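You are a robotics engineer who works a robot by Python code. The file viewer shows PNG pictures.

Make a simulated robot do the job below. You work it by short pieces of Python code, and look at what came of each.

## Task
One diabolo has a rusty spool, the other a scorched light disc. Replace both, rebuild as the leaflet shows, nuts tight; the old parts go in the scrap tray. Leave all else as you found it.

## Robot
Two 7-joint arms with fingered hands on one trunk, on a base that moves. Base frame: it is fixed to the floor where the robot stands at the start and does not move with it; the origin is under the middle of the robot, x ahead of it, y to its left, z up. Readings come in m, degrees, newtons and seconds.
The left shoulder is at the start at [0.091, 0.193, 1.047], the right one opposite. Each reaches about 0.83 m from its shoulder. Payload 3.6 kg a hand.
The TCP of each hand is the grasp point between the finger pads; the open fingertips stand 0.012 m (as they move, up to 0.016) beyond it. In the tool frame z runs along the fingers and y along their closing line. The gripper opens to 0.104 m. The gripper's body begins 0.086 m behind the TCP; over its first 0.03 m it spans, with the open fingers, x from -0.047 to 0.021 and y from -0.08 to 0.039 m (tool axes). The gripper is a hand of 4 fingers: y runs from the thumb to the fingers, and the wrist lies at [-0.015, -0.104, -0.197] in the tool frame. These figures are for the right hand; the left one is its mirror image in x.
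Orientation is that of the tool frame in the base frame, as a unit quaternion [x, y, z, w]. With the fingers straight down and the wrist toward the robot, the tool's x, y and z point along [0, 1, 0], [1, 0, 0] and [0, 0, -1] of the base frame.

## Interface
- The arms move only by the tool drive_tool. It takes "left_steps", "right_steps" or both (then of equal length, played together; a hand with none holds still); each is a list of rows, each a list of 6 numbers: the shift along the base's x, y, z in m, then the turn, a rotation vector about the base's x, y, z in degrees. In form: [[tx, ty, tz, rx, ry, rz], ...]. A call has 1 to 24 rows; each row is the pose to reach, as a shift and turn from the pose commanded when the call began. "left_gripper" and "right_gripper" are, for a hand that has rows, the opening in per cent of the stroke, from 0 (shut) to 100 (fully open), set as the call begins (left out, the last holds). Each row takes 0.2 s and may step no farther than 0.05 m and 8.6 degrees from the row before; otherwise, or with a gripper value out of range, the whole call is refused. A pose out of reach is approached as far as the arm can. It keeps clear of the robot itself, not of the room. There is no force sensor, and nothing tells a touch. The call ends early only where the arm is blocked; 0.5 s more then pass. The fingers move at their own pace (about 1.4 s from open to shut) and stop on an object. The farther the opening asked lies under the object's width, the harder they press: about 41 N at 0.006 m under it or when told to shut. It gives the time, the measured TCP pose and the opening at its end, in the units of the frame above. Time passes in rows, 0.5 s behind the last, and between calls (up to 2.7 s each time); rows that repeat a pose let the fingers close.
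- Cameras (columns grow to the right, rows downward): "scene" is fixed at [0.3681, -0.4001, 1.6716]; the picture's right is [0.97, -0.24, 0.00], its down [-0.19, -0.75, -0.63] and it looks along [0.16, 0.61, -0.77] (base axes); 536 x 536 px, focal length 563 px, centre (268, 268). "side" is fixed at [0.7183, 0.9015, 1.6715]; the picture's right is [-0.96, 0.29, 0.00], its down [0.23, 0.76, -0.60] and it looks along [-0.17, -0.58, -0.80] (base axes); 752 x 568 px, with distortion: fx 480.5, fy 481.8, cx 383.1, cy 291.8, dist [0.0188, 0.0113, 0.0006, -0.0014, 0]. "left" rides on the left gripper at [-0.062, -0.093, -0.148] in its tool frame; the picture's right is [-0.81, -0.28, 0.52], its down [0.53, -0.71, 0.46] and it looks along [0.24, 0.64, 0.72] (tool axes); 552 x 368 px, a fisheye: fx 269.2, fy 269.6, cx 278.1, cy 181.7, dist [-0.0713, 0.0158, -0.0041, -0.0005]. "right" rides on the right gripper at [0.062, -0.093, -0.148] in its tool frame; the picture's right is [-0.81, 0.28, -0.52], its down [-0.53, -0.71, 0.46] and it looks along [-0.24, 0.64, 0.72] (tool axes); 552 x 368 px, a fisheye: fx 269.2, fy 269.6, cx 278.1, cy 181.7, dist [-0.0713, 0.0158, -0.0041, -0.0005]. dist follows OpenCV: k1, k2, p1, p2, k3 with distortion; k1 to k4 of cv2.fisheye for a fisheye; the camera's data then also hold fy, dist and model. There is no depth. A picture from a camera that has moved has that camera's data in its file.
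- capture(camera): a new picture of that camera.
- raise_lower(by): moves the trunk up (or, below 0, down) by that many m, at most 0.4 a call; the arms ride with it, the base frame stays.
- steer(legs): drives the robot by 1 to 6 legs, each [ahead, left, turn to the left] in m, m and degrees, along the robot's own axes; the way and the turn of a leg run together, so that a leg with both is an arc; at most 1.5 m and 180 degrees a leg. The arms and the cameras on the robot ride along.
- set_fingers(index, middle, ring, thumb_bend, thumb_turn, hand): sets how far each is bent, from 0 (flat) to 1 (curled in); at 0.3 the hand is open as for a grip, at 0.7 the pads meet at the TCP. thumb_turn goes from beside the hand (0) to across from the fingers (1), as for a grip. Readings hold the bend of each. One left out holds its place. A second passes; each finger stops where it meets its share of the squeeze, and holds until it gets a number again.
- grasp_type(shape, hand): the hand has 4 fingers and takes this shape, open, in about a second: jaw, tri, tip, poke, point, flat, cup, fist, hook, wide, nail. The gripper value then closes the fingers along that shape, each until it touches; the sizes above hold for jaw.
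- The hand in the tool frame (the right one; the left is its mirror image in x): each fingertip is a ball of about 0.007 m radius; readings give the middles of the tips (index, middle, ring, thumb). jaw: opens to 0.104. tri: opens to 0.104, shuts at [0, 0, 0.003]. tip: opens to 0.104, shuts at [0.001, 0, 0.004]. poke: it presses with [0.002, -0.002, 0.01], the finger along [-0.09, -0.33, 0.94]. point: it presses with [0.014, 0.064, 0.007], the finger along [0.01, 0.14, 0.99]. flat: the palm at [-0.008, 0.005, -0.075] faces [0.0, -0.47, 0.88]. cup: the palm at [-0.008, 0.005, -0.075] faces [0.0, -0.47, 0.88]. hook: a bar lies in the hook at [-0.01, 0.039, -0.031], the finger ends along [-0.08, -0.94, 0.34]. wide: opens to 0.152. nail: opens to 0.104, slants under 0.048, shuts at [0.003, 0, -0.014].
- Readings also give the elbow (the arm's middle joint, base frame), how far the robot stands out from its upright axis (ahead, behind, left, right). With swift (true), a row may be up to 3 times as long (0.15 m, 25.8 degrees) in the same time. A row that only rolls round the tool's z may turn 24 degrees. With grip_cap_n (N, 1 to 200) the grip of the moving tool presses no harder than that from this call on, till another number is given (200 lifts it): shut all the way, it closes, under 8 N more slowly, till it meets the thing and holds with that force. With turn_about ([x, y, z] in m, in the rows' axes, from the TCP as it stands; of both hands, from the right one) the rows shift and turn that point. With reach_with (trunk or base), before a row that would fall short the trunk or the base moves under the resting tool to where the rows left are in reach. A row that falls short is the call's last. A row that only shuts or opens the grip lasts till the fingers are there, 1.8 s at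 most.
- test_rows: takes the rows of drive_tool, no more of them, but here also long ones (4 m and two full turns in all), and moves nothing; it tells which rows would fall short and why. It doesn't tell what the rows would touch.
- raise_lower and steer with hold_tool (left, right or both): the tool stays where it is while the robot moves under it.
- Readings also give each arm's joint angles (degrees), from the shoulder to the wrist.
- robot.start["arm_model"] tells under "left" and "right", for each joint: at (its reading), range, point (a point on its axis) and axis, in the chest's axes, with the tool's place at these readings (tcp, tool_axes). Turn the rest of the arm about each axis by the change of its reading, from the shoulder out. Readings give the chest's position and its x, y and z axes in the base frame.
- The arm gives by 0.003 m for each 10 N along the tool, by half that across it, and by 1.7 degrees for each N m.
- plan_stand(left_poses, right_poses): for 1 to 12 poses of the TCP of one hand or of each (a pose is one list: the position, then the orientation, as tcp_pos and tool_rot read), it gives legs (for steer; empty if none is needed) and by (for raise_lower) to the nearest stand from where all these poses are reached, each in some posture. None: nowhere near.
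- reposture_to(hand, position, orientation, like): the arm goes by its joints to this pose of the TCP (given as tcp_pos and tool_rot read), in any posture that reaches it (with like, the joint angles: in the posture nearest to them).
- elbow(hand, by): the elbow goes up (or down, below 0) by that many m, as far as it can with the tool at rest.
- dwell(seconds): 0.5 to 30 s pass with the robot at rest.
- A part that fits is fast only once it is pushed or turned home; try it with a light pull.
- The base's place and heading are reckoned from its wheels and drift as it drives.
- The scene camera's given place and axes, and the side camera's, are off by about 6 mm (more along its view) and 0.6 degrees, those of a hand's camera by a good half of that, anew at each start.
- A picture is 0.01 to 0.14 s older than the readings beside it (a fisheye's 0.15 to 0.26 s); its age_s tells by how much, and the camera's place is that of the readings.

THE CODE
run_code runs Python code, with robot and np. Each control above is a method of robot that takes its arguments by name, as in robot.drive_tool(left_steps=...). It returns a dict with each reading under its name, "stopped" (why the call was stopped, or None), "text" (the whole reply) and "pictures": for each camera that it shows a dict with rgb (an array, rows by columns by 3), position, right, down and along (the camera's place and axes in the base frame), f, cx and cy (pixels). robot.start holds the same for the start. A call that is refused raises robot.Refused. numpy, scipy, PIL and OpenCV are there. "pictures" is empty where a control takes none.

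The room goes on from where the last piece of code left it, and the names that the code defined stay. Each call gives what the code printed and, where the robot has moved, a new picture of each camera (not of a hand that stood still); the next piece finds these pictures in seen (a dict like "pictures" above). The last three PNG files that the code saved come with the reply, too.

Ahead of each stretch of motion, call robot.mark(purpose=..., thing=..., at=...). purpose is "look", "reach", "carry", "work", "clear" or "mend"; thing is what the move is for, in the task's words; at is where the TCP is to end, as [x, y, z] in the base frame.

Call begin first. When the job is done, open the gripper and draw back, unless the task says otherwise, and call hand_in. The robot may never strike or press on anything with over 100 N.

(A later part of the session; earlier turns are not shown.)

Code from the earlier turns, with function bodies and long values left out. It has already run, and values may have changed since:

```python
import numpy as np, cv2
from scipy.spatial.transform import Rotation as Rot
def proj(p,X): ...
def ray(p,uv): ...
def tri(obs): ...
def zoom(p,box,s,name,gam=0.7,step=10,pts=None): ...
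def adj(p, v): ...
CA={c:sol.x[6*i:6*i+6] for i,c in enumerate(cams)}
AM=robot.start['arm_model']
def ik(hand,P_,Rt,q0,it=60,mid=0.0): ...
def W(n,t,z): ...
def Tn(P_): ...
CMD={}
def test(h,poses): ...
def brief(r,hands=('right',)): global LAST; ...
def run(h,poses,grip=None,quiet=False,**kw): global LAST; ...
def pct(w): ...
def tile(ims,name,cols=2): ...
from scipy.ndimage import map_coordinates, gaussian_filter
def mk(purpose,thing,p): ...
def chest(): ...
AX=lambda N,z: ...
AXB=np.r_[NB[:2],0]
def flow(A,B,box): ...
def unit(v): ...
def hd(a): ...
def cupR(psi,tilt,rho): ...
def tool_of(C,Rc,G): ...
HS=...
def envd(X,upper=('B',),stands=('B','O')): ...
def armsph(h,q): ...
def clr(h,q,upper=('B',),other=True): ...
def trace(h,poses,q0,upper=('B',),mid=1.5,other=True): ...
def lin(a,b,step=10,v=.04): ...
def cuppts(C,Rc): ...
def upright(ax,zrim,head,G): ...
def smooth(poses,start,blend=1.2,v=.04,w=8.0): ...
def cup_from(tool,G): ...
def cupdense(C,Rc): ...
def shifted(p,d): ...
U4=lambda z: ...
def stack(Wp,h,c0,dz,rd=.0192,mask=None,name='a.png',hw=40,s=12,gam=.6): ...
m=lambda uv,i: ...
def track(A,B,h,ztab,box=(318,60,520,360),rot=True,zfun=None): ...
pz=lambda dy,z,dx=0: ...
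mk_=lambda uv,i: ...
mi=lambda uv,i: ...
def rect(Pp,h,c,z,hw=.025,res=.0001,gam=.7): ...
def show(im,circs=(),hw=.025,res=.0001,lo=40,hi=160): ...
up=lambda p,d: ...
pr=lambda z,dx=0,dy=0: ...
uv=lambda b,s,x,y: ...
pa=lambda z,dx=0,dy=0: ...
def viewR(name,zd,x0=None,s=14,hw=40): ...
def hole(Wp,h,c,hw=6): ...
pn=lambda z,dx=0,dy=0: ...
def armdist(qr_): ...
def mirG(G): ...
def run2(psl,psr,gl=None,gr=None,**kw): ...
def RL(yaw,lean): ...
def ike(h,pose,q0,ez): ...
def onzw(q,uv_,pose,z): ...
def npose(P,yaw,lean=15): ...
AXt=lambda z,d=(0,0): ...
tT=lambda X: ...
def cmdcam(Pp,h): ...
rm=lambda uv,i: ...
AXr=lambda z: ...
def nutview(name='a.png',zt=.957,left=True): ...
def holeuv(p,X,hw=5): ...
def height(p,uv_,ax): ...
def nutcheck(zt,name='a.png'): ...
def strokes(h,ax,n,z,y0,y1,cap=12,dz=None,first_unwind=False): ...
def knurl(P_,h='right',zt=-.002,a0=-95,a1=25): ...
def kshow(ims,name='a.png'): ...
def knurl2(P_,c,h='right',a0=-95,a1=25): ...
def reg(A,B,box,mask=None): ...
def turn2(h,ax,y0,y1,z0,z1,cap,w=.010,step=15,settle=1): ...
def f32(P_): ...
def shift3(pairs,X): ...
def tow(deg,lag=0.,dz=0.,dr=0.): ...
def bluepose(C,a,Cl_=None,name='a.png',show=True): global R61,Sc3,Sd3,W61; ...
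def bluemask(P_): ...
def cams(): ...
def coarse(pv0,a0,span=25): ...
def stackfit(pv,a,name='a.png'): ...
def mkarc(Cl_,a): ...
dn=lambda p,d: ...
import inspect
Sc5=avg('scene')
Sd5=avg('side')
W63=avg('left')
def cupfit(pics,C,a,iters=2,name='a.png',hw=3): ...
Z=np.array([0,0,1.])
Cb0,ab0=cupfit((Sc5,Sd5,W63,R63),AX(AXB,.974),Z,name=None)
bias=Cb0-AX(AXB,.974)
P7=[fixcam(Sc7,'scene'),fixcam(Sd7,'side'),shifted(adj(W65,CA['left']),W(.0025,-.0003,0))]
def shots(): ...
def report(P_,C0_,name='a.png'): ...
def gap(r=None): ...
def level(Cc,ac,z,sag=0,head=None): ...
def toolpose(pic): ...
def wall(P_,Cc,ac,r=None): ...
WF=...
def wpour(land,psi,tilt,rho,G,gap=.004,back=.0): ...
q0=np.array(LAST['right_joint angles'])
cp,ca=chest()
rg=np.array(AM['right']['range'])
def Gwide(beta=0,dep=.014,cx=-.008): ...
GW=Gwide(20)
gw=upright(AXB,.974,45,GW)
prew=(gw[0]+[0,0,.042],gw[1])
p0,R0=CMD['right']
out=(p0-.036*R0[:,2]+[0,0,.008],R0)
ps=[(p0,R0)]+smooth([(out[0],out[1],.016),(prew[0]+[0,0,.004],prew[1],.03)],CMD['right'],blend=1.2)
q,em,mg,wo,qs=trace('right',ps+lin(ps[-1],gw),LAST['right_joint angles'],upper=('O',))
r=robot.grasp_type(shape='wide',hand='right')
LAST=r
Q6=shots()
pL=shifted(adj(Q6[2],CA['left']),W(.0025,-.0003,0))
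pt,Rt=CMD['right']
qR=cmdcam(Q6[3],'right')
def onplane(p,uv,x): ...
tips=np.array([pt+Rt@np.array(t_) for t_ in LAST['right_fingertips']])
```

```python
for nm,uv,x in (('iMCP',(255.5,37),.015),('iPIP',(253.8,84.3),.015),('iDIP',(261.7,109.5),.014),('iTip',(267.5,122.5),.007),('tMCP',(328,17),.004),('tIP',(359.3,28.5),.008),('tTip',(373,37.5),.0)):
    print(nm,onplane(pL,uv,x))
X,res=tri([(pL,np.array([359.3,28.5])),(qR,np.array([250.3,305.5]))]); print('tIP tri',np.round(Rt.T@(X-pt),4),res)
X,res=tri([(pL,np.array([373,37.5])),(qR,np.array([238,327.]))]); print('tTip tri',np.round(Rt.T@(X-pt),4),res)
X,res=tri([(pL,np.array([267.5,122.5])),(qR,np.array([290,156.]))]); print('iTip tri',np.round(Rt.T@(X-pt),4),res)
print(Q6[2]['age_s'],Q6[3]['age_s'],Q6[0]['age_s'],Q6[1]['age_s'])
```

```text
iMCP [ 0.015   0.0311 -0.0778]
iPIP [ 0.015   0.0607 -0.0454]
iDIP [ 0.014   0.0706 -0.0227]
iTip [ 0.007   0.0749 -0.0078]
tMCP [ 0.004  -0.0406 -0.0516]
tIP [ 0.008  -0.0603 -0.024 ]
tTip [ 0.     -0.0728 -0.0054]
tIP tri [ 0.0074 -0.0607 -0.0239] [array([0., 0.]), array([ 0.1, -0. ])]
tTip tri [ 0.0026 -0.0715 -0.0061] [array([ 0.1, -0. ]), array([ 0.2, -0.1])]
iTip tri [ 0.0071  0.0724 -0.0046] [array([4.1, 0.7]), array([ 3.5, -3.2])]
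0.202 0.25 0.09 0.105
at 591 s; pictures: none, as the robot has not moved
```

```python
gw2=(gw[0]-.0015*gw[1][:,1],gw[1])
mk('reach','upper cup of the blue diabolo',gw2[0])
r=run('right',smooth([(gw2[0],gw2[1],.015)],CMD['right'],blend=1.0)+[gw2],grip_cap_n=6)
Q7=shots()
C_,a_=cupfit(Q7,AX(AXB,.9735),Z,name=None); wall(Q7,C_-bias,a_)
tile([zoom(Q7[0],(245,215,405,375),4,None),zoom(Q7[1],(280,120,440,280),4,None),zoom(Q7[2],(260,20,420,180),4,None),zoom(Q7[3],(110,60,410,360),2,None)],'a.png')
```

```text
t=592.2 stopped=None
 right: T=[ 0.5592 -0.1148  0.9605] yaw=45.0 err(mm,T)=[-0.9  1.4 -0.4] roterr=[ 0.29 -0.04 -0.  ] w=0.1519 q=[132.6, 65.9, -82.6, 120.7, 110.8, -60.5, 15.6] elbow=[ 0.364  -0.4634  1.0849]
   tips=[[0.0056, 0.0825, -0.0145], [-0.0105, 0.0822, -0.0131], [-0.0273, 0.0833, -0.0167], [-0.0001, -0.0837, -0.0152]] bend=[0.14, 0.16, 0.13, 0.0, 1.0]
[ 0.5656 -0.1216  0.9707] [-0.0422  0.0148  0.999 ] tilt 2.6 0.32 [24, 15, 70, 95]
depth/out [(-3.3, 20.5), (4.1, 21.0), (-4.9, 21.5)] rel tilt 22.4
at 592 s; pictures: scene, right, side, a.png
```

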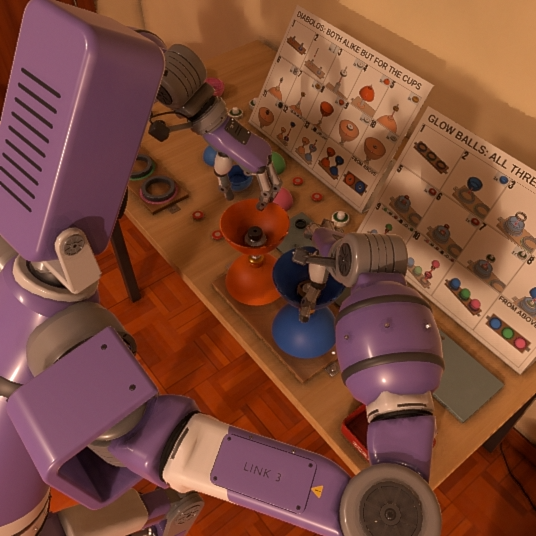

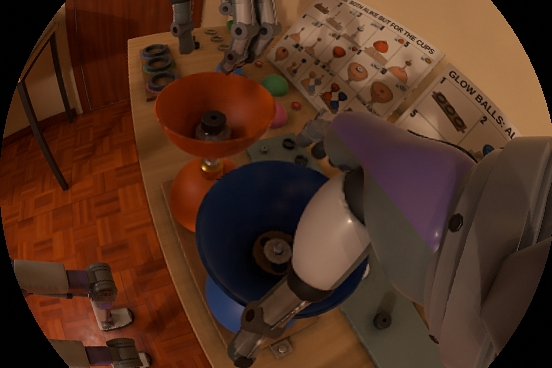

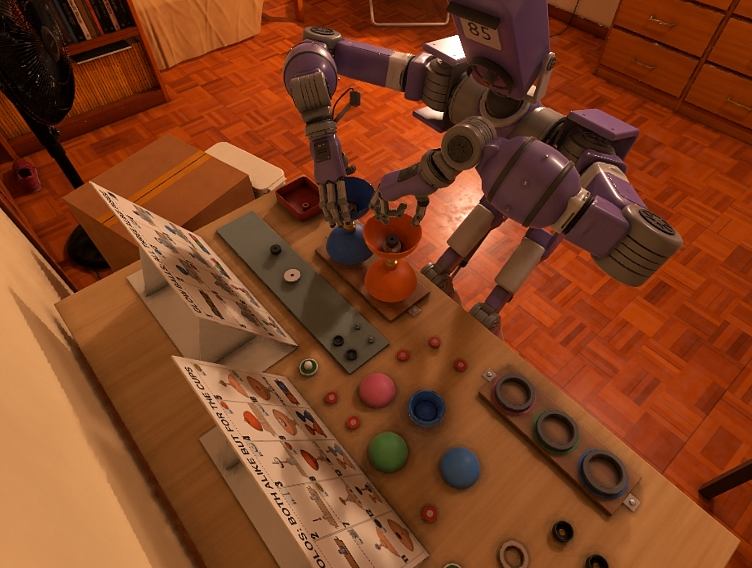

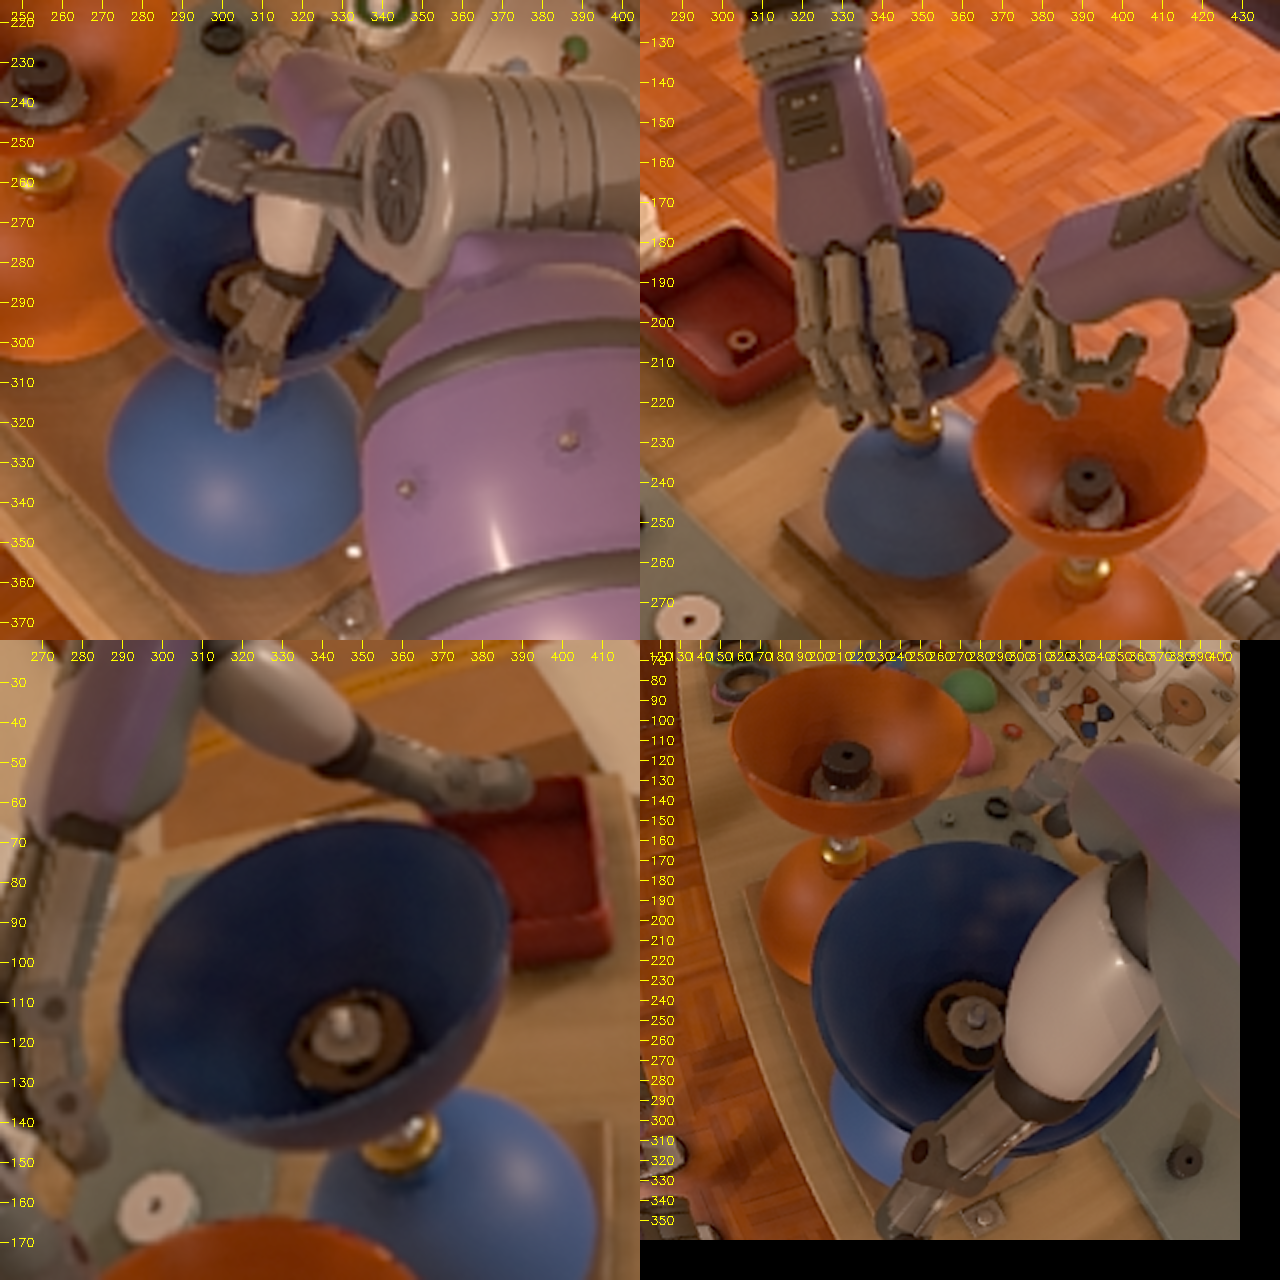

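```python
mk('reach','upper cup of the blue diabolo',gw2[0])
r=run('right',[gw2],grip=66,grip_cap_n=6)
Q8=shots()
C_,a_=cupfit(Q8,AX(AXB,.9735),Z,name=None); wall(Q8,C_-bias,a_)
print('washer',shift3([(Q7[1],Q8[1],P7[1],5),(Q7[2],Q8[2],P7[2],9)],AX(AXB,.937)))
tile([zoom(Q8[0],(245,215,405,375),4,None),zoom(Q8[1],(280,120,440,280),4,None),zoom(Q8[2],(260,20,420,180),4,None),zoom(Q8[3],(170,130,390,350),3,None)],'a.png')
```

```text
t=593.5 stopped=None
 right: T=[ 0.5596 -0.1146  0.9619] yaw=44.9 err(mm,T)=[-0.5  1.5  1. ] roterr=[ 0.27 -0.03 -0.11] w=0.1179 q=[132.7, 65.9, -82.5, 120.7, 110.8, -60.4, 15.6] elbow=[ 0.3604 -0.4668  1.0811]
   tips=[[0.0077, 0.0627, -0.0006], [-0.0104, 0.0615, 0.0018], [-0.0268, 0.0584, -0.0002], [0.0, -0.069, -0.0037]] bend=[0.28, 0.29, 0.3, 0.0, 1.0]
[ 0.5641 -0.1218  0.9737] [-0.0154  0.0013  0.9999] tilt 0.9 0.19 [32, 17, 53, 98]
depth/out [(7.9, 7.4), (16.6, 7.7), (7.0, 8.9)] rel tilt 20.7
[ 3.17 -0.87] [ 1.35 -1.34] washer (array([-4.3345,  4.8688,  5.175 ]), [array([-0.4, -0.6]), array([0.2, 1.3])])
at 594 s; pictures: scene, right, side, a.png
```

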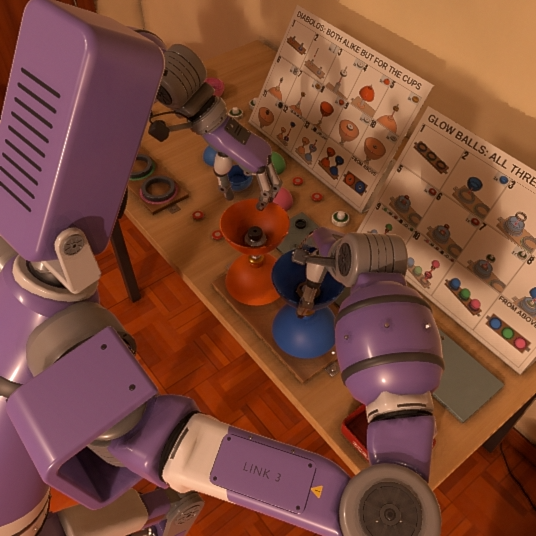

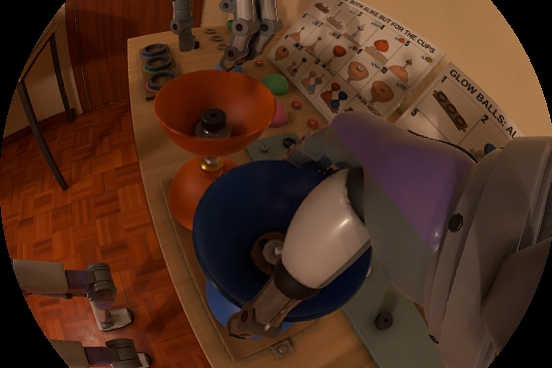

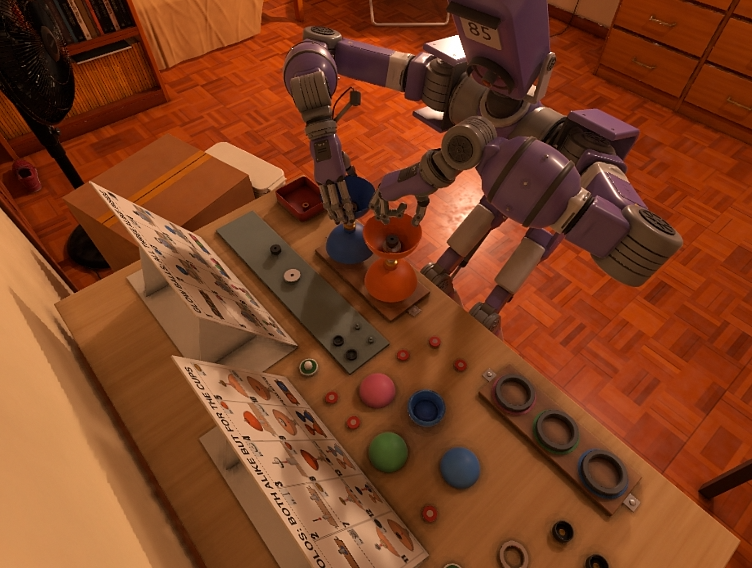

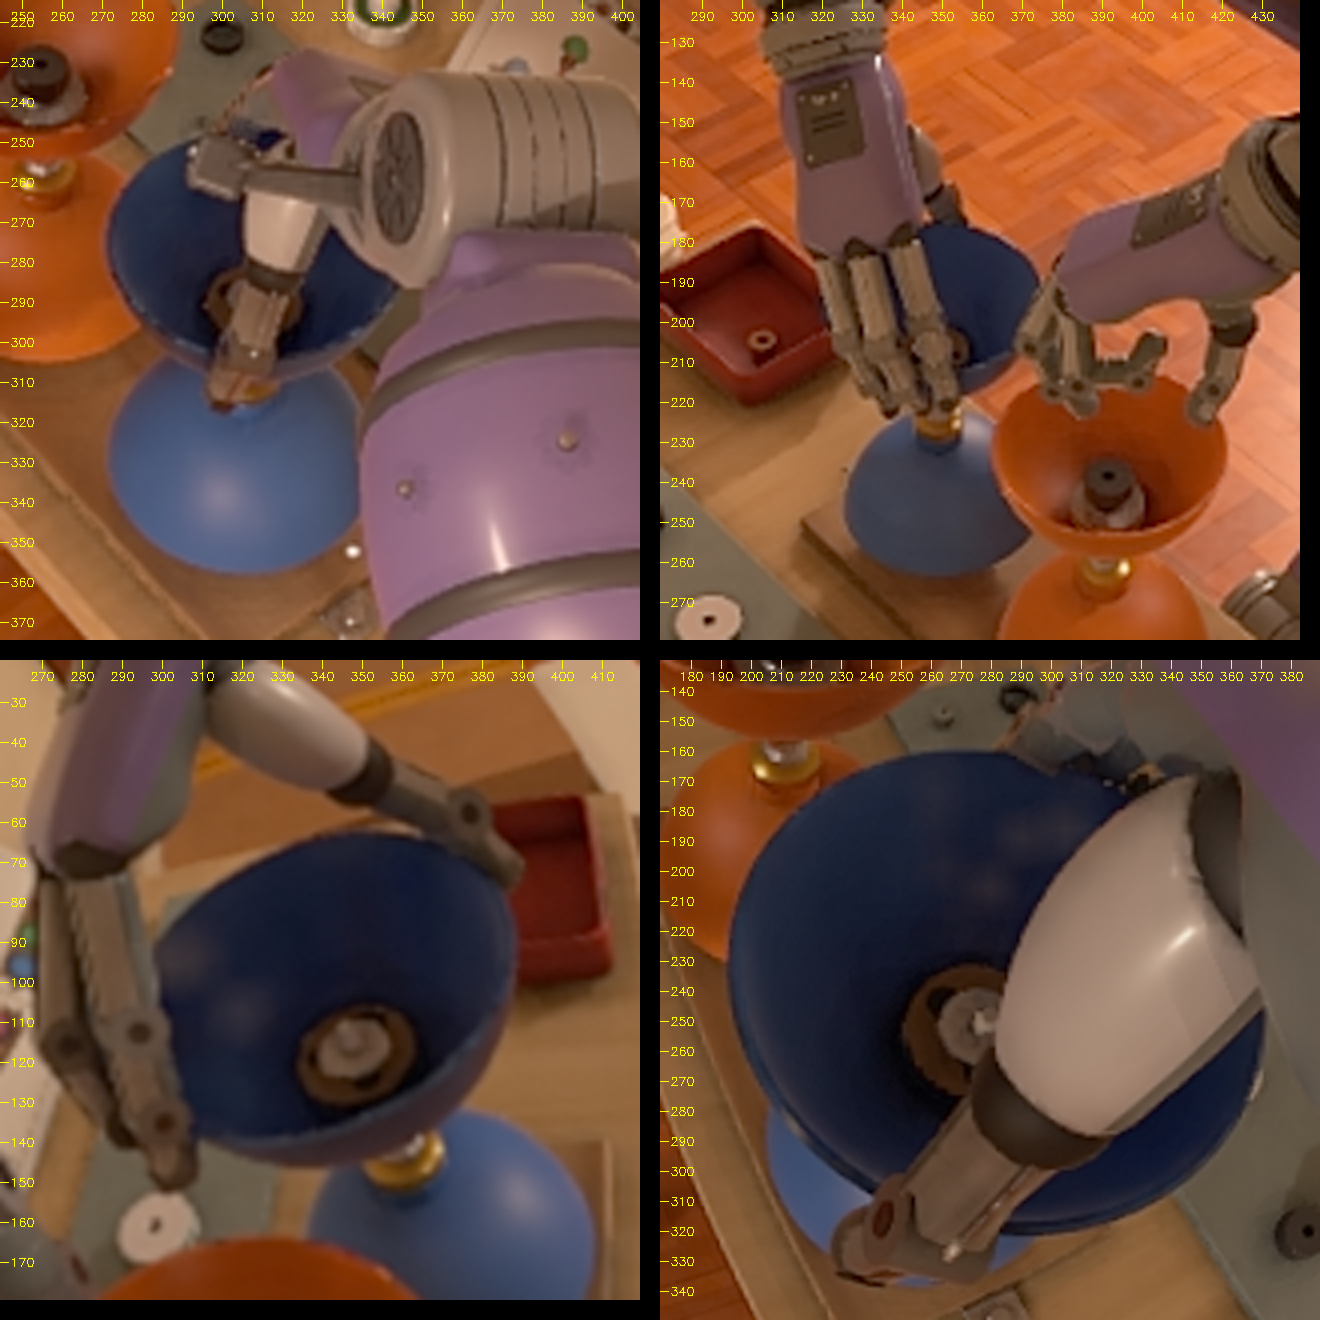

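```python
Cc=C_-bias; d=AX(AXB,0)-AX(Cc,0); print(Tn(d))
t7=(gw2[0]+d*.8+[0,0,.010],gw2[1])
mk('work','upper cup of the blue diabolo',t7[0])
r=run('right',smooth([(t7[0],t7[1],.004)],CMD['right'],blend=.6)+[t7],grip_cap_n=6)
Q9=shots()
print('lower cup',flow(Sc5,Q9[0],(268,325,335,362)),flow(Sd5,Q9[1],(322,235,362,268)),flow(W63,Q9[2],(345,170,412,205)))
C_,a_=cupfit(Q9,AX(AXB,.982),Z,name=None); wall(Q9,C_-bias,a_)
tile([zoom(Q9[0],(245,215,405,375),4,None),zoom(Q9[1],(280,120,440,280),4,None),zoom(Q9[2],(260,20,420,180),4,None),zoom(Q9[3],(170,130,390,350),3,None)],'a.png')
```

```text
[0.0033 0.0017 0.    ]
t=595.1 stopped=None
 right: T=[ 0.5631 -0.1144  0.9715] yaw=44.9 err(mm,T)=[0.4 0.5 0.6] roterr=[ 0.18  0.03 -0.09] w=0.1093 q=[134.2, 65.1, -83.0, 119.4, 111.8, -61.2, 15.6] elbow=[ 0.3632 -0.4629  1.0894]
   tips=[[0.0074, 0.0617, 0.0022], [-0.0102, 0.0573, 0.0043], [-0.0277, 0.0572, 0.0004], [0.0004, -0.0657, -0.002]] bend=[0.28, 0.31, 0.32, 0.15, 0.97]
lower cup [-0.22 -0.11] [0.15 0.11] [0.11 0.07]
[ 0.5658 -0.1211  0.9802] [-0.0085  0.0279  0.9996] tilt 1.7 0.3 [31, 18, 42, 125]
depth/out [(7.4, 7.8), (15.9, 5.2), (8.0, 4.9)] rel tilt 21.6
at 595 s; pictures: scene, right, side, a.png
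```

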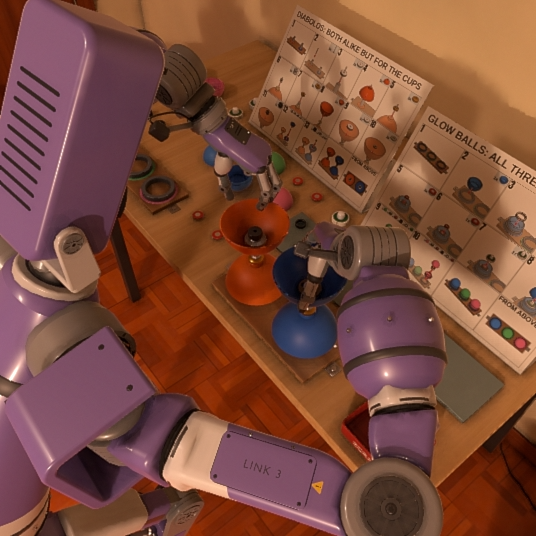

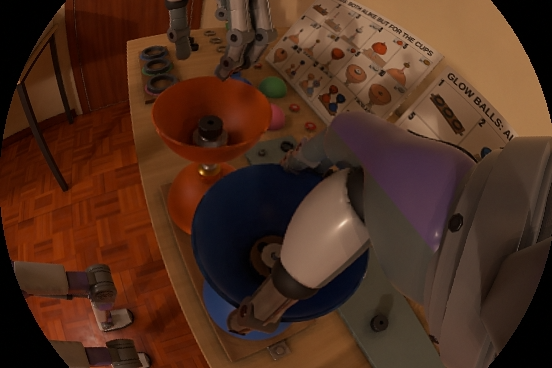

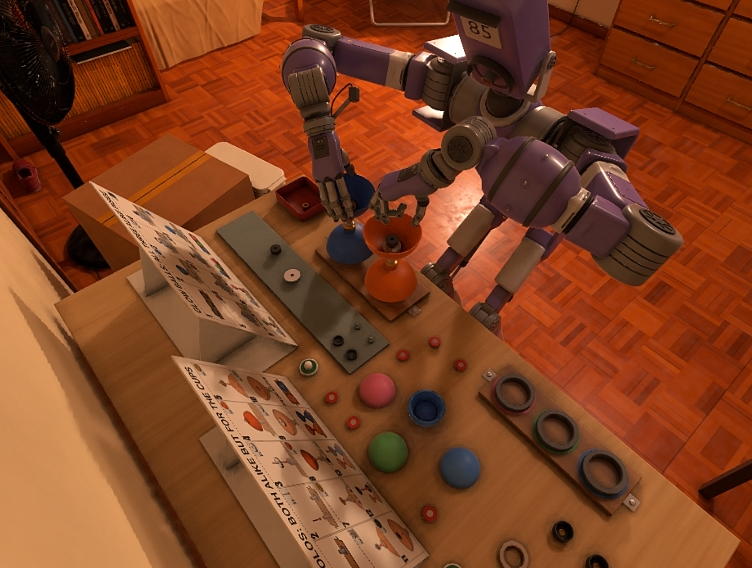

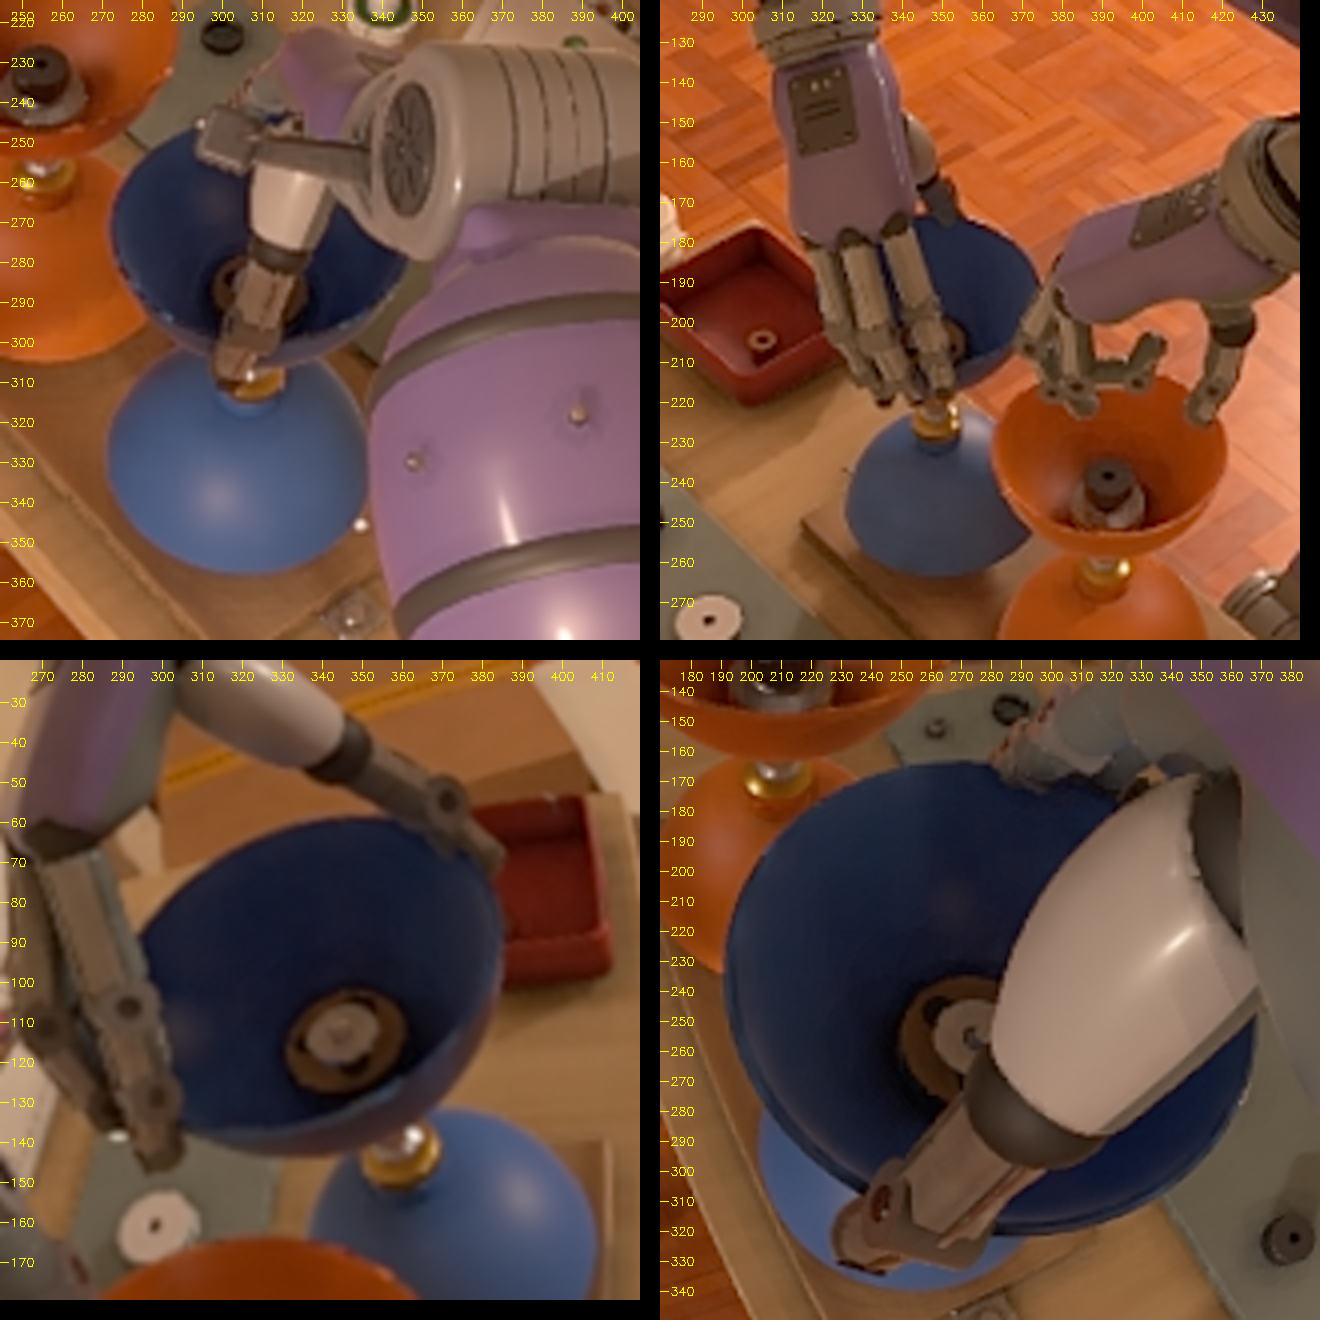

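```python
t8=(t7[0]+[0,0,.010]+W(.001,0,0),t7[1])
mk('work','upper cup of the blue diabolo',t8[0])
r=run('right',smooth([(t8[0],t8[1],.004)],CMD['right'],blend=.6)+[t8],grip_cap_n=6)
Q10=shots()
print('lower cup',flow(Sc5,Q10[0],(268,325,335,362)),flow(Sd5,Q10[1],(322,235,362,268)),flow(W63,Q10[2],(345,170,412,205)))
C_,a_=cupfit(Q10,AX(AXB,.990),Z,name=None); wall(Q10,C_-bias,a_)
print('in hand',flow(Q9[3],Q10[3],(186,200,215,280)),flow(Q9[3],Q10[3],(225,158,280,185)),flow(Q9[3],Q10[3],(320,280,370,325)))
tile([zoom(Q10[0],(245,215,405,375),4,None),zoom(Q10[1],(280,120,440,280),4,None),zoom(Q10[2],(260,20,420,180),4,None),zoom(Q10[3],(170,130,390,350),3,None)],'a.png')
```

```text
t=596.2 stopped=None
 right: T=[ 0.5648 -0.1144  0.9803] yaw=44.9 err(mm,T)=[ 1.2  0.4 -0.6] roterr=[ 0.27 -0.03 -0.11] w=0.1101 q=[135.0, 64.6, -82.1, 118.6, 112.8, -62.5, 15.7] elbow=[ 0.3654 -0.4597  1.09  ]
   tips=[[0.0064, 0.0614, 0.0015], [-0.0102, 0.0573, 0.0043], [-0.0277, 0.0572, 0.0004], [0.0004, -0.0657, -0.002]] bend=[0.28, 0.31, 0.32, 0.12, 0.97]
lower cup [-0.07 -0.05] [0.12 0.1 ] [0.07 0.08]
[ 0.5681 -0.1229  0.9888] [0.0038 0.0242 0.9997] tilt 1.4 0.25 [25, 22, 53, 122]
depth/out [(6.5, 7.3), (15.1, 5.2), (8.1, 4.7)] rel tilt 20.9
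in hand [0.1 1.1] [-0.9   1.08] [-2.    1.91]
at 596 s; pictures: scene, right, side, a.png
```

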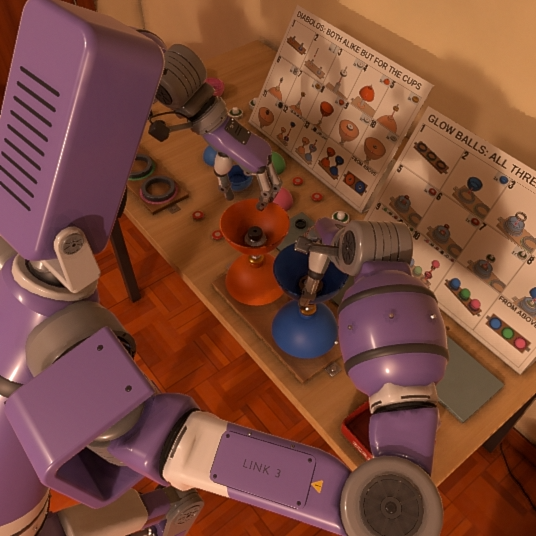

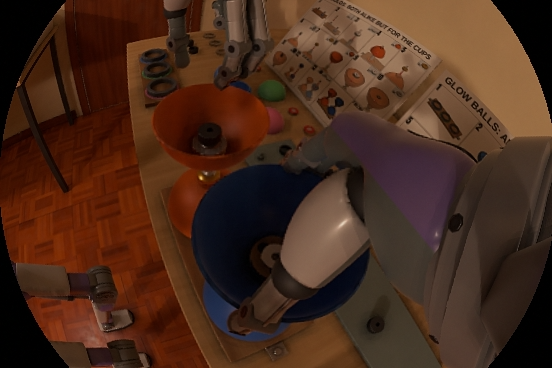

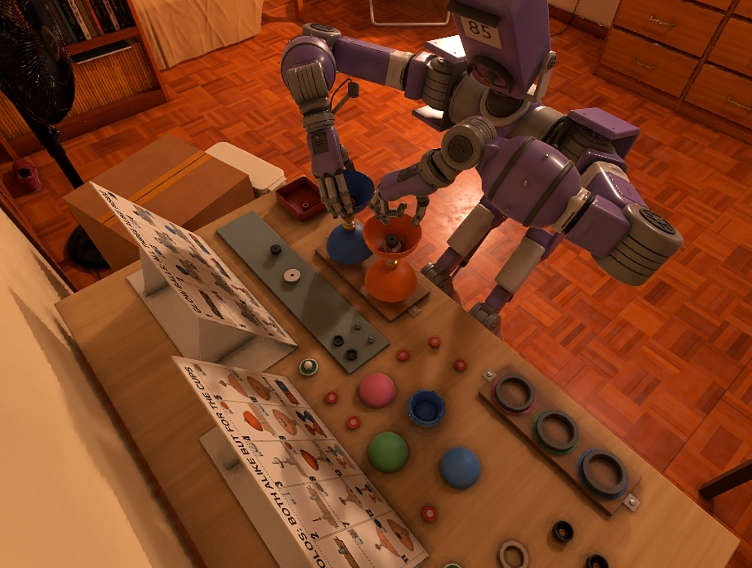

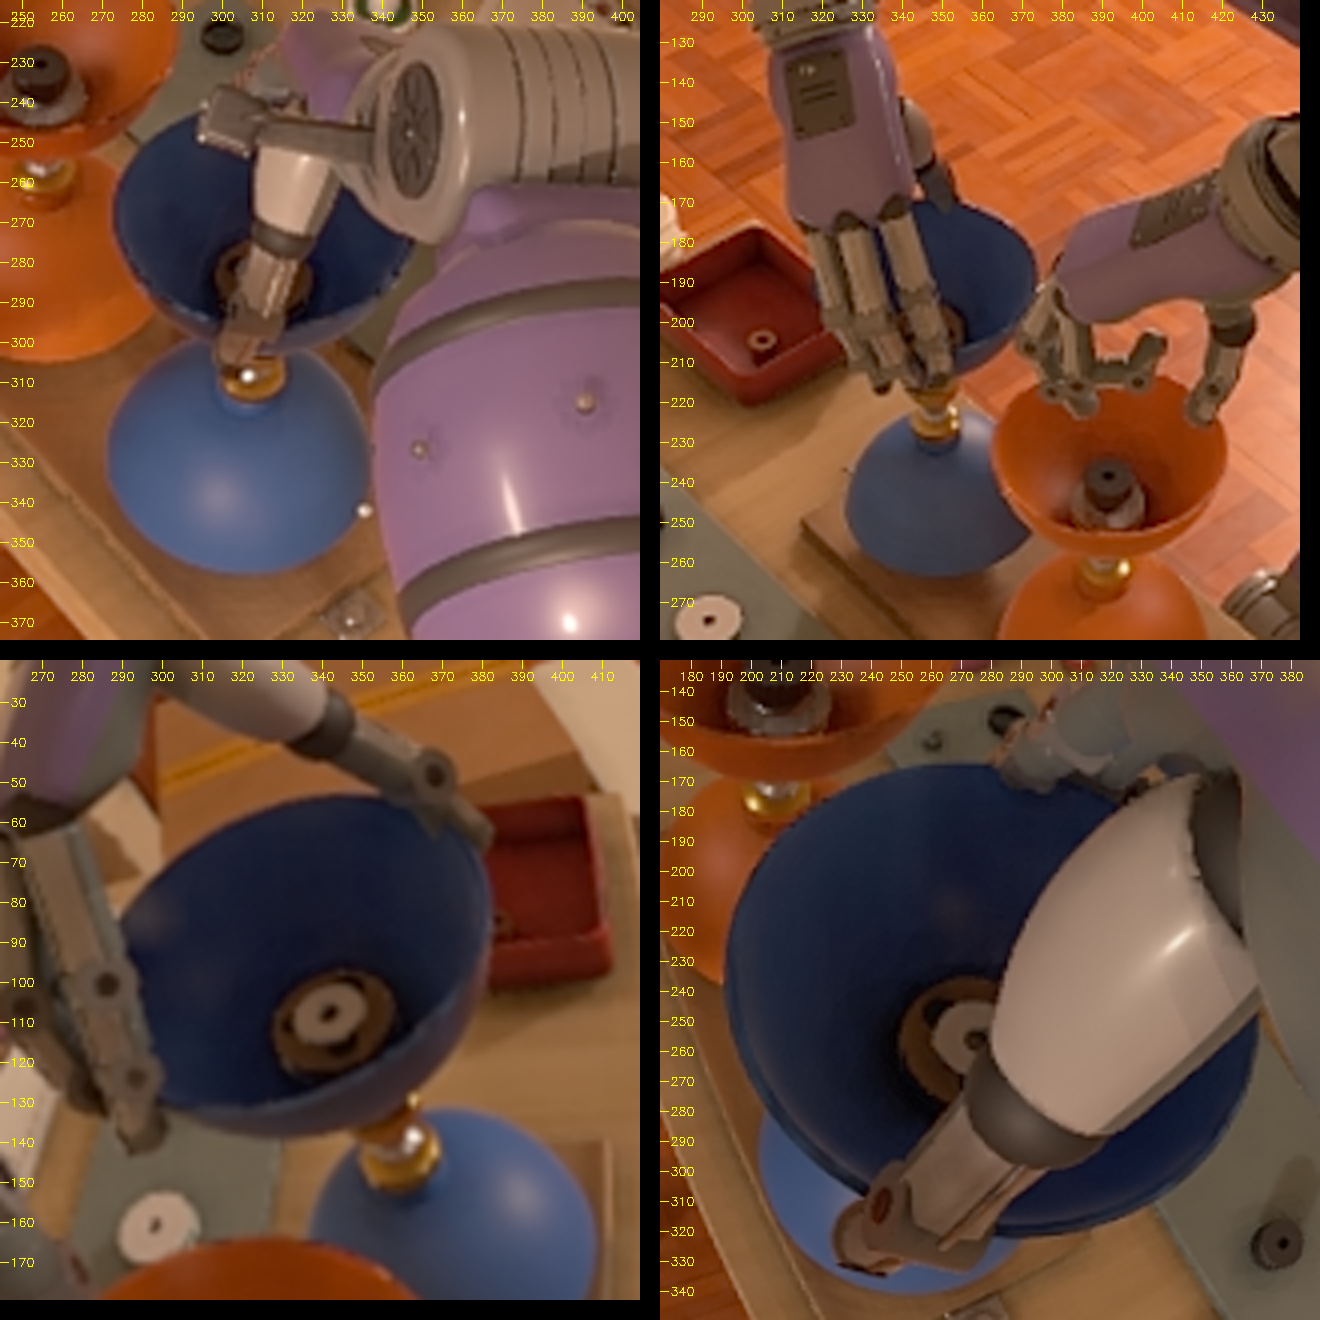

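```python
print('disc',reg(Q9[3],Q10[3],(248,240,262,275)),reg(Q9[3],Q10[3],(252,234,282,246)))
print('thumb',reg(Q9[3],Q10[3],(238,303,252,322)),'index',reg(Q9[3],Q10[3],(283,150,300,172)))
def edge_at(pic,c,ang_,r0,r1):
    im=cv2.GaussianBlur(pic['f32'],(0,0),.5); rs=np.arange(r0,r1,.1); u=c[0]+rs*np.cos(np.radians(ang_)); v=c[1]+rs*np.sin(np.radians(ang_))
    s=np.stack([map_coordinates(im[...,k],[v,u],order=1) for k in range(3)],1); i0=s[:8].mean(0); i1=s[-8:].mean(0); w=(s-i0)@(i1-i0)/((i1-i0)@(i1-i0))
    return round(float(r0+.1*np.sum(np.clip(1-w,0,1))),2)
c=(280,243)
for a in (0,15,30,45,60,150,165,180,195,210,225,240,255):
    r_=edge_at(Q9[3],c,a,70,100); r1_=edge_at(Q9[3],c,a,r_-4,r_+4); print(a,r1_,round(edge_at(Q10[3],c,a,r_-4,r_+4)-r1_,2),end=' | ')
tile([zoom(q[3],(180,150,380,345),3,None,gam=.5) for q in (Q9,Q10)],'a.png')
```

```text
disc [0.02 0.3 ] [0.23 0.29]
thumb [0.36 0.78] index [4.4  0.91]
0 82.74 -0.06 | 15 89.54 0.3 | 30 88.62 0.22 | 45 86.37 0.5 | 60 83.53 0.57 | 150 87.28 0.07 | 165 85.58 0.05 | 180 88.61 0.01 | 195 91.0 -0.27 | 210 90.85 -0.3 | 225 88.63 -0.11 | 240 85.29 -0.44 | 255 81.85 -0.76 |
at 596 s; pictures: a.png
```

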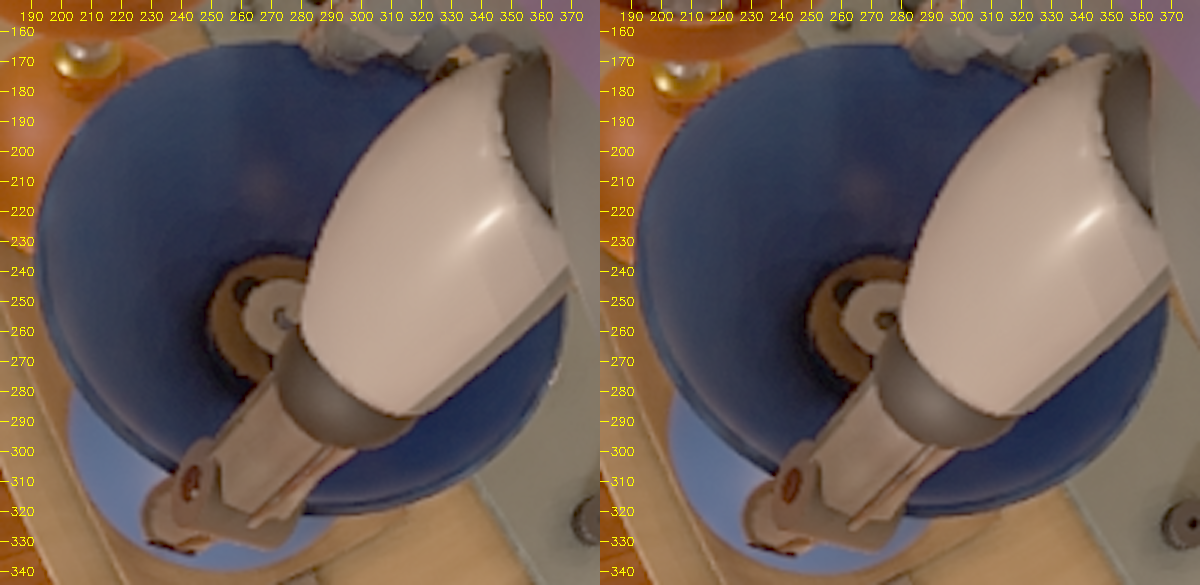

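```python
def Gw_from(tool,C,a):
    x=tool[1][:,1]; x=unit(x-a*(x@a)); Rc=np.c_[x,np.cross(a,x),a]; return Rc.T@(tool[0]-C),Rc.T@tool[1]
GWm=Gw_from(CMD['right'],C_-bias,unit(a_-(ab0-Z)*.5)); print(GWm,GW)
def plan(psi,land,tmax=104,rho=-75):
    up=(CMD['right'][0]+[0,0,.040],CMD['right'][1])
    m1=tool_of(W(.615,-.20,1.03),cupR(145,8,rho)[0],GWm)
    m2=tool_of(W(.705,-.30,.93),cupR(psi-12,42,rho)[0],GWm)
    wp=[(up[0],up[1],.012),(m1[0],m1[1],.03,7),(m2[0],m2[1],.035,7)]
    for tl_ in (66,78,88,96,tmax):
        t_=wpour(land,psi,tl_,rho,GWm,gap=.005)[0]; wp.append((t_[0],t_[1],.03,7 if tl_<70 else 4.5))
    return smooth(wp,CMD['right'],blend=1.3)
for psi in (200,210,220):
    for land in (W(.745,-.325,.787),W(.74,-.34,.787)):
        ps=plan(psi,land); q,em,mg,wo,qs=trace('right',ps,LAST['right_joint angles'],upper=('O',))
        cc={}
        for p_ in ps[5:]:
            for k,v in envd(cupdense(*cup_from(p_,GWm)),('O',)).items(): cc[k]=min(cc.get(k,9),round(float(v.min()),3))
        print(psi,Tn(land),len(ps),em,mg,wo,q.round(),'\n    cup',cc)
```

```text
(array([ 0.0036,  0.0091, -0.0088]), array([[-0.0084,  0.9997,  0.0223],
       [ 0.9358,  0.    ,  0.3526],
       [ 0.3525,  0.0238, -0.9355]])) (array([ 0.    ,  0.0082, -0.0131]), array([[ 0.    ,  1.    ,  0.    ],
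       [ 0.9397,  0.    ,  0.342 ],
       [ 0.342 ,  0.    , -0.9397]]))
200 [ 0.745 -0.325  0.787] 29 0.0 1 {'table': 0.016, 'B': 0.043, 'O': 0.058, 'leaf': 0.057, 'tray': 0.033, 'balls': 0.352, 'arm': 0.094} [  53.   53.   -8.   82.  122.  -58. -171.] 
    cup {'table': 0.004, 'B': 0.037, 'O': 0.082, 'leaf': -0.002, 'tray': 0.1, 'balls': 0.366}
200 [ 0.74  -0.34   0.787] 29 0.0003 1 {'table': 0.024, 'B': 0.043, 'O': 0.058, 'leaf': 0.061, 'tray': 0.036, 'balls': 0.352, 'arm': 0.094} [  52.   52.   -4.   80.  121.  -62. -171.] 
    cup {'table': 0.004, 'B': 0.037, 'O': 0.082, 'leaf': 0.003, 'tray': 0.1, 'balls': 0.366}
210 [ 0.745 -0.325  0.787] 30 0.0082 1 {'table': 0.025, 'B': 0.043, 'O': 0.058, 'leaf': 0.054, 'tray': 0.021, 'balls': 0.352, 'arm': 0.094} [  62.   41.    3.   69.  109.  -83. -171.] 
    cup {'table': 0.004, 'B': 0.038, 'O': 0.083, 'leaf': 0.002, 'tray': 0.101, 'balls': 0.367}
210 [ 0.74  -0.34   0.787] 30 0.0104 1 {'table': 0.034, 'B': 0.043, 'O': 0.058, 'leaf': 0.059, 'tray': 0.024, 'balls': 0.352, 'arm': 0.094} [  62.   40.    7.   67.  107.  -87. -171.] 
    cup {'table': 0.004, 'B': 0.038, 'O': 0.083, 'leaf': 0.007, 'tray': 0.099, 'balls': 0.367}
220 [ 0.745 -0.325  0.787] 31 0.034 1 {'table': 0.033, 'B': 0.043, 'O': 0.058, 'leaf': 0.052, 'tray': 0.024, 'balls': 0.352, 'arm': 0.094} [  74.   34.   12.   53.   95. -104. -171.] 
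    cup {'table': 0.004, 'B': 0.038, 'O': 0.084, 'leaf': 0.008, 'tray': 0.099, 'balls': 0.367}
220 [ 0.74  -0.34   0.787] 31 0.0395 1 {'table': 0.033, 'B': 0.043, 'O': 0.058, 'leaf': 0.057, 'tray': 0.031, 'balls': 0.352, 'arm': 0.094} [  75.   35.   13.   50.   94. -106. -171.] 
    cup {'table': 0.004, 'B': 0.038, 'O': 0.084, 'leaf': 0.013, 'tray': 0.098, 'balls': 0.367}
at 596 s; pictures: none, as the robot has not moved
```

```python
def plan(psi,land,tmax=104,rho=-75):
    up=(CMD['right'][0]+[0,0,.040],CMD['right'][1]); p0_=45-rho
    m1=tool_of(W(.615,-.21,1.03),cupR(p0_+(psi-p0_)*.3,8,rho)[0],GWm)
    Cp=wpour(land,psi,66,rho,GWm,gap=.005)[1]
    m2=tool_of(Cp+W(-.025,.02,.075),cupR(p0_+(psi-p0_)*.85,42,rho)[0],GWm)
    wp=[(up[0],up[1],.012),(m1[0],m1[1],.03,7),(m2[0],m2[1],.035,7)]
    for tl_ in (66,78,88,96,tmax):
        t_=wpour(land,psi,tl_,rho,GWm,gap=.005)[0]; wp.append((t_[0],t_[1],.03,7 if tl_<70 else 4.5))
    return smooth(wp,CMD['right'],blend=1.3)
def evalp(ps,step=1):
    q,em,mg,wo,qs=trace('right',ps[::step],LAST['right_joint angles'],upper=('O',)); cc={}
    for p_ in ps[5::2]+ps[-1:]:
        for k,v in envd(cupdense(*cup_from(p_,GWm)),('O',)).items(): cc[k]=min(cc.get(k,9),round(float(v.min()),3))
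    return em,mg,{k:v for k,v in wo.items() if v<.05},q.round(),'cup leaf',cc['leaf'],'dq',np.abs(np.diff(qs,axis=0)).max().round()
for rho in (-60,-75):
    for psi in (105,120,135,150,165,180):
        for land in (W(.73,-.37,.787),):
            ps=plan(psi,land,rho=rho); print(rho,psi,len(ps),*evalp(ps))
```

```text
-60 105 27 0.0 17 {'table': 0.029, 'B': 0.019, 'leaf': 0.043, 'tray': 0.042} [111.  46. -96.  99.  12. -98.  -3.] cup leaf 0.034 dq 9.0
-60 120 27 0.0 26 {'table': 0.029, 'B': 0.031, 'leaf': 0.047, 'tray': 0.014} [104.  56. -89. 109.   4. -86. -11.] cup leaf 0.03 dq 9.0
-60 135 27 0.0 26 {'table': 0.029, 'B': 0.043, 'tray': 0.008} [ 96.  65. -81. 116.  -0. -68. -18.] cup leaf 0.024 dq 8.0
-60 150 27 0.0 26 {'table': 0.029, 'B': 0.043, 'tray': 0.008} [ 86.  74. -72. 117.  -1. -46. -24.] cup leaf 0.016 dq 10.0
-60 165 27 0.0 23 {'table': 0.029, 'B': 0.043, 'tray': 0.008} [ 74.  80. -60. 113.   3. -22. -33.] cup leaf 0.011 dq 17.0
-60 180 28 0.0001 20 {'table': 0.029, 'B': 0.043, 'tray': 0.026} [  65.   82.  -50.  105.  117.   -6. -151.] cup leaf 0.014 dq 12.0
-75 105 27 0.0 21 {'table': 0.011, 'B': 0.013, 'leaf': 0.047, 'tray': 0.027} [105.  50. -92. 104.  -1. -94.   7.] cup leaf 0.034 dq 10.0
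-75 120 27 0.0 26 {'table': 0.011, 'B': 0.037, 'tray': -0.009} [ 97.  60. -85. 112.  -8. -79.   2.] cup leaf 0.03 dq 11.0
-75 135 27 0.0 26 {'table': 0.011, 'B': 0.043, 'tray': -0.015} [ 87.  69. -76. 116. -13. -58.  -1.] cup leaf 0.024 dq 10.0
-75 150 27 0.0 26 {'table': 0.011, 'B': 0.043, 'tray': -0.015} [ 72.  76. -61. 115. -17. -34.  -2.] cup leaf 0.016 dq 13.0
-75 165 27 0.0 26 {'table': 0.011, 'B': 0.043, 'tray': -0.011} [ 41.  74. -24. 109.  10.  -7. -37.] cup leaf 0.011 dq 22.0
-75 180 27 0.0 6 {'table': 0.014, 'B': 0.043, 'tray': 0.028} [  36.   67.   -8.   98.  129.  -25. -164.] cup leaf 0.01 dq 13.0
at 596 s; pictures: none, as the robot has not moved
```

```python
for psi,land in ((112,W(.735,-.37,.787)),(120,W(.745,-.365,.787)),(116,W(.745,-.375,.787))):
    ps=plan(psi,land,rho=-60); o=evalp(ps); print(psi,len(ps),*o)
    q=o[3]; X,rr,E,Wr=armsph('right',q); print(' elbow',Tn(E),'wrist',Tn(Wr),'cam',Tn(X[8]))
    for ez in (.95,1.0,1.05,1.1):
        q2,e,mg=ike('right',ps[-1],q,ez); c=clr('right',q2,('O',)); print('   ',ez,round(e,4),round(mg),round(armsph('right',q2)[2][2],3),{k:round(v,3) for k,v in c.items() if v<.06})
print(test('right',ps[:24]))
```

```text
112 27 0.0 23 {'table': 0.029, 'B': 0.021, 'leaf': 0.04, 'tray': 0.028} [108.  50. -93. 103.   8. -92.  -7.] cup leaf 0.028 dq 9.0
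 elbow [ 0.4226 -0.4121  0.9929] wrist [ 0.6073 -0.2009  0.9217] cam [ 0.5895 -0.2491  0.8452]
    0.95 0.0 22 0.95 {'table': 0.029, 'B': 0.021, 'leaf': 0.049, 'tray': 0.028}
    1.0 0.0 23 1.0 {'table': 0.029, 'B': 0.021, 'leaf': 0.049, 'tray': 0.028}
    1.05 0.0 26 1.05 {'table': 0.029, 'B': 0.021, 'leaf': 0.049, 'tray': 0.028}
    1.1 0.0 11 1.1 {'table': 0.029, 'B': 0.021, 'leaf': 0.049, 'tray': 0.028}
120 27 0.0 26 {'table': 0.029, 'B': 0.029, 'leaf': 0.033, 'tray': 0.017} [105.  53. -90. 106.   5. -85. -11.] cup leaf 0.016 dq 9.0
 elbow [ 0.4082 -0.4234  0.9873] wrist [ 0.5943 -0.2119  0.9206] cam [ 0.5829 -0.262   0.8441]
    0.95 0.0 30 0.95 {'table': 0.029, 'B': 0.029, 'leaf': 0.047, 'tray': 0.017}
    1.0 0.0 30 1.0 {'table': 0.029, 'B': 0.029, 'leaf': 0.047, 'tray': 0.017}
    1.05 0.0 30 1.05 {'table': 0.029, 'B': 0.029, 'leaf': 0.047, 'tray': 0.017}
    1.1 0.0 10 1.1 {'table': 0.029, 'B': 0.029, 'leaf': 0.047, 'tray': 0.017}
116 27 0.0 26 {'table': 0.029, 'B': 0.033, 'leaf': 0.032, 'tray': 0.017} [106.  52. -91. 103.   6. -87. -10.] cup leaf 0.017 dq 9.0
 elbow [ 0.413  -0.4197  0.989 ] wrist [ 0.6055 -0.2153  0.9185] cam [ 0.5904 -0.2654  0.8426]
    0.95 0.0 27 0.95 {'table': 0.029, 'B': 0.033, 'leaf': 0.043, 'tray': 0.017}
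    1.0 0.0 28 1.0 {'table': 0.029, 'B': 0.033, 'leaf': 0.043, 'tray': 0.017}
    1.05 0.0 30 1.05 {'table': 0.029, 'B': 0.033, 'leaf': 0.043, 'tray': 0.017}
    1.1 0.0 10 1.1 {'table': 0.029, 'B': 0.033, 'leaf': 0.043, 'tray': 0.017}
every row is in reach
right fingertips at the last pose, as now bent (base frame): [[0.869, 0.002, 0.807], [0.878, 0.001, 0.822], [0.884, 0.005, 0.836], [0.799, -0.079, 0.875]]
at 596 s; pictures: scene, side
```

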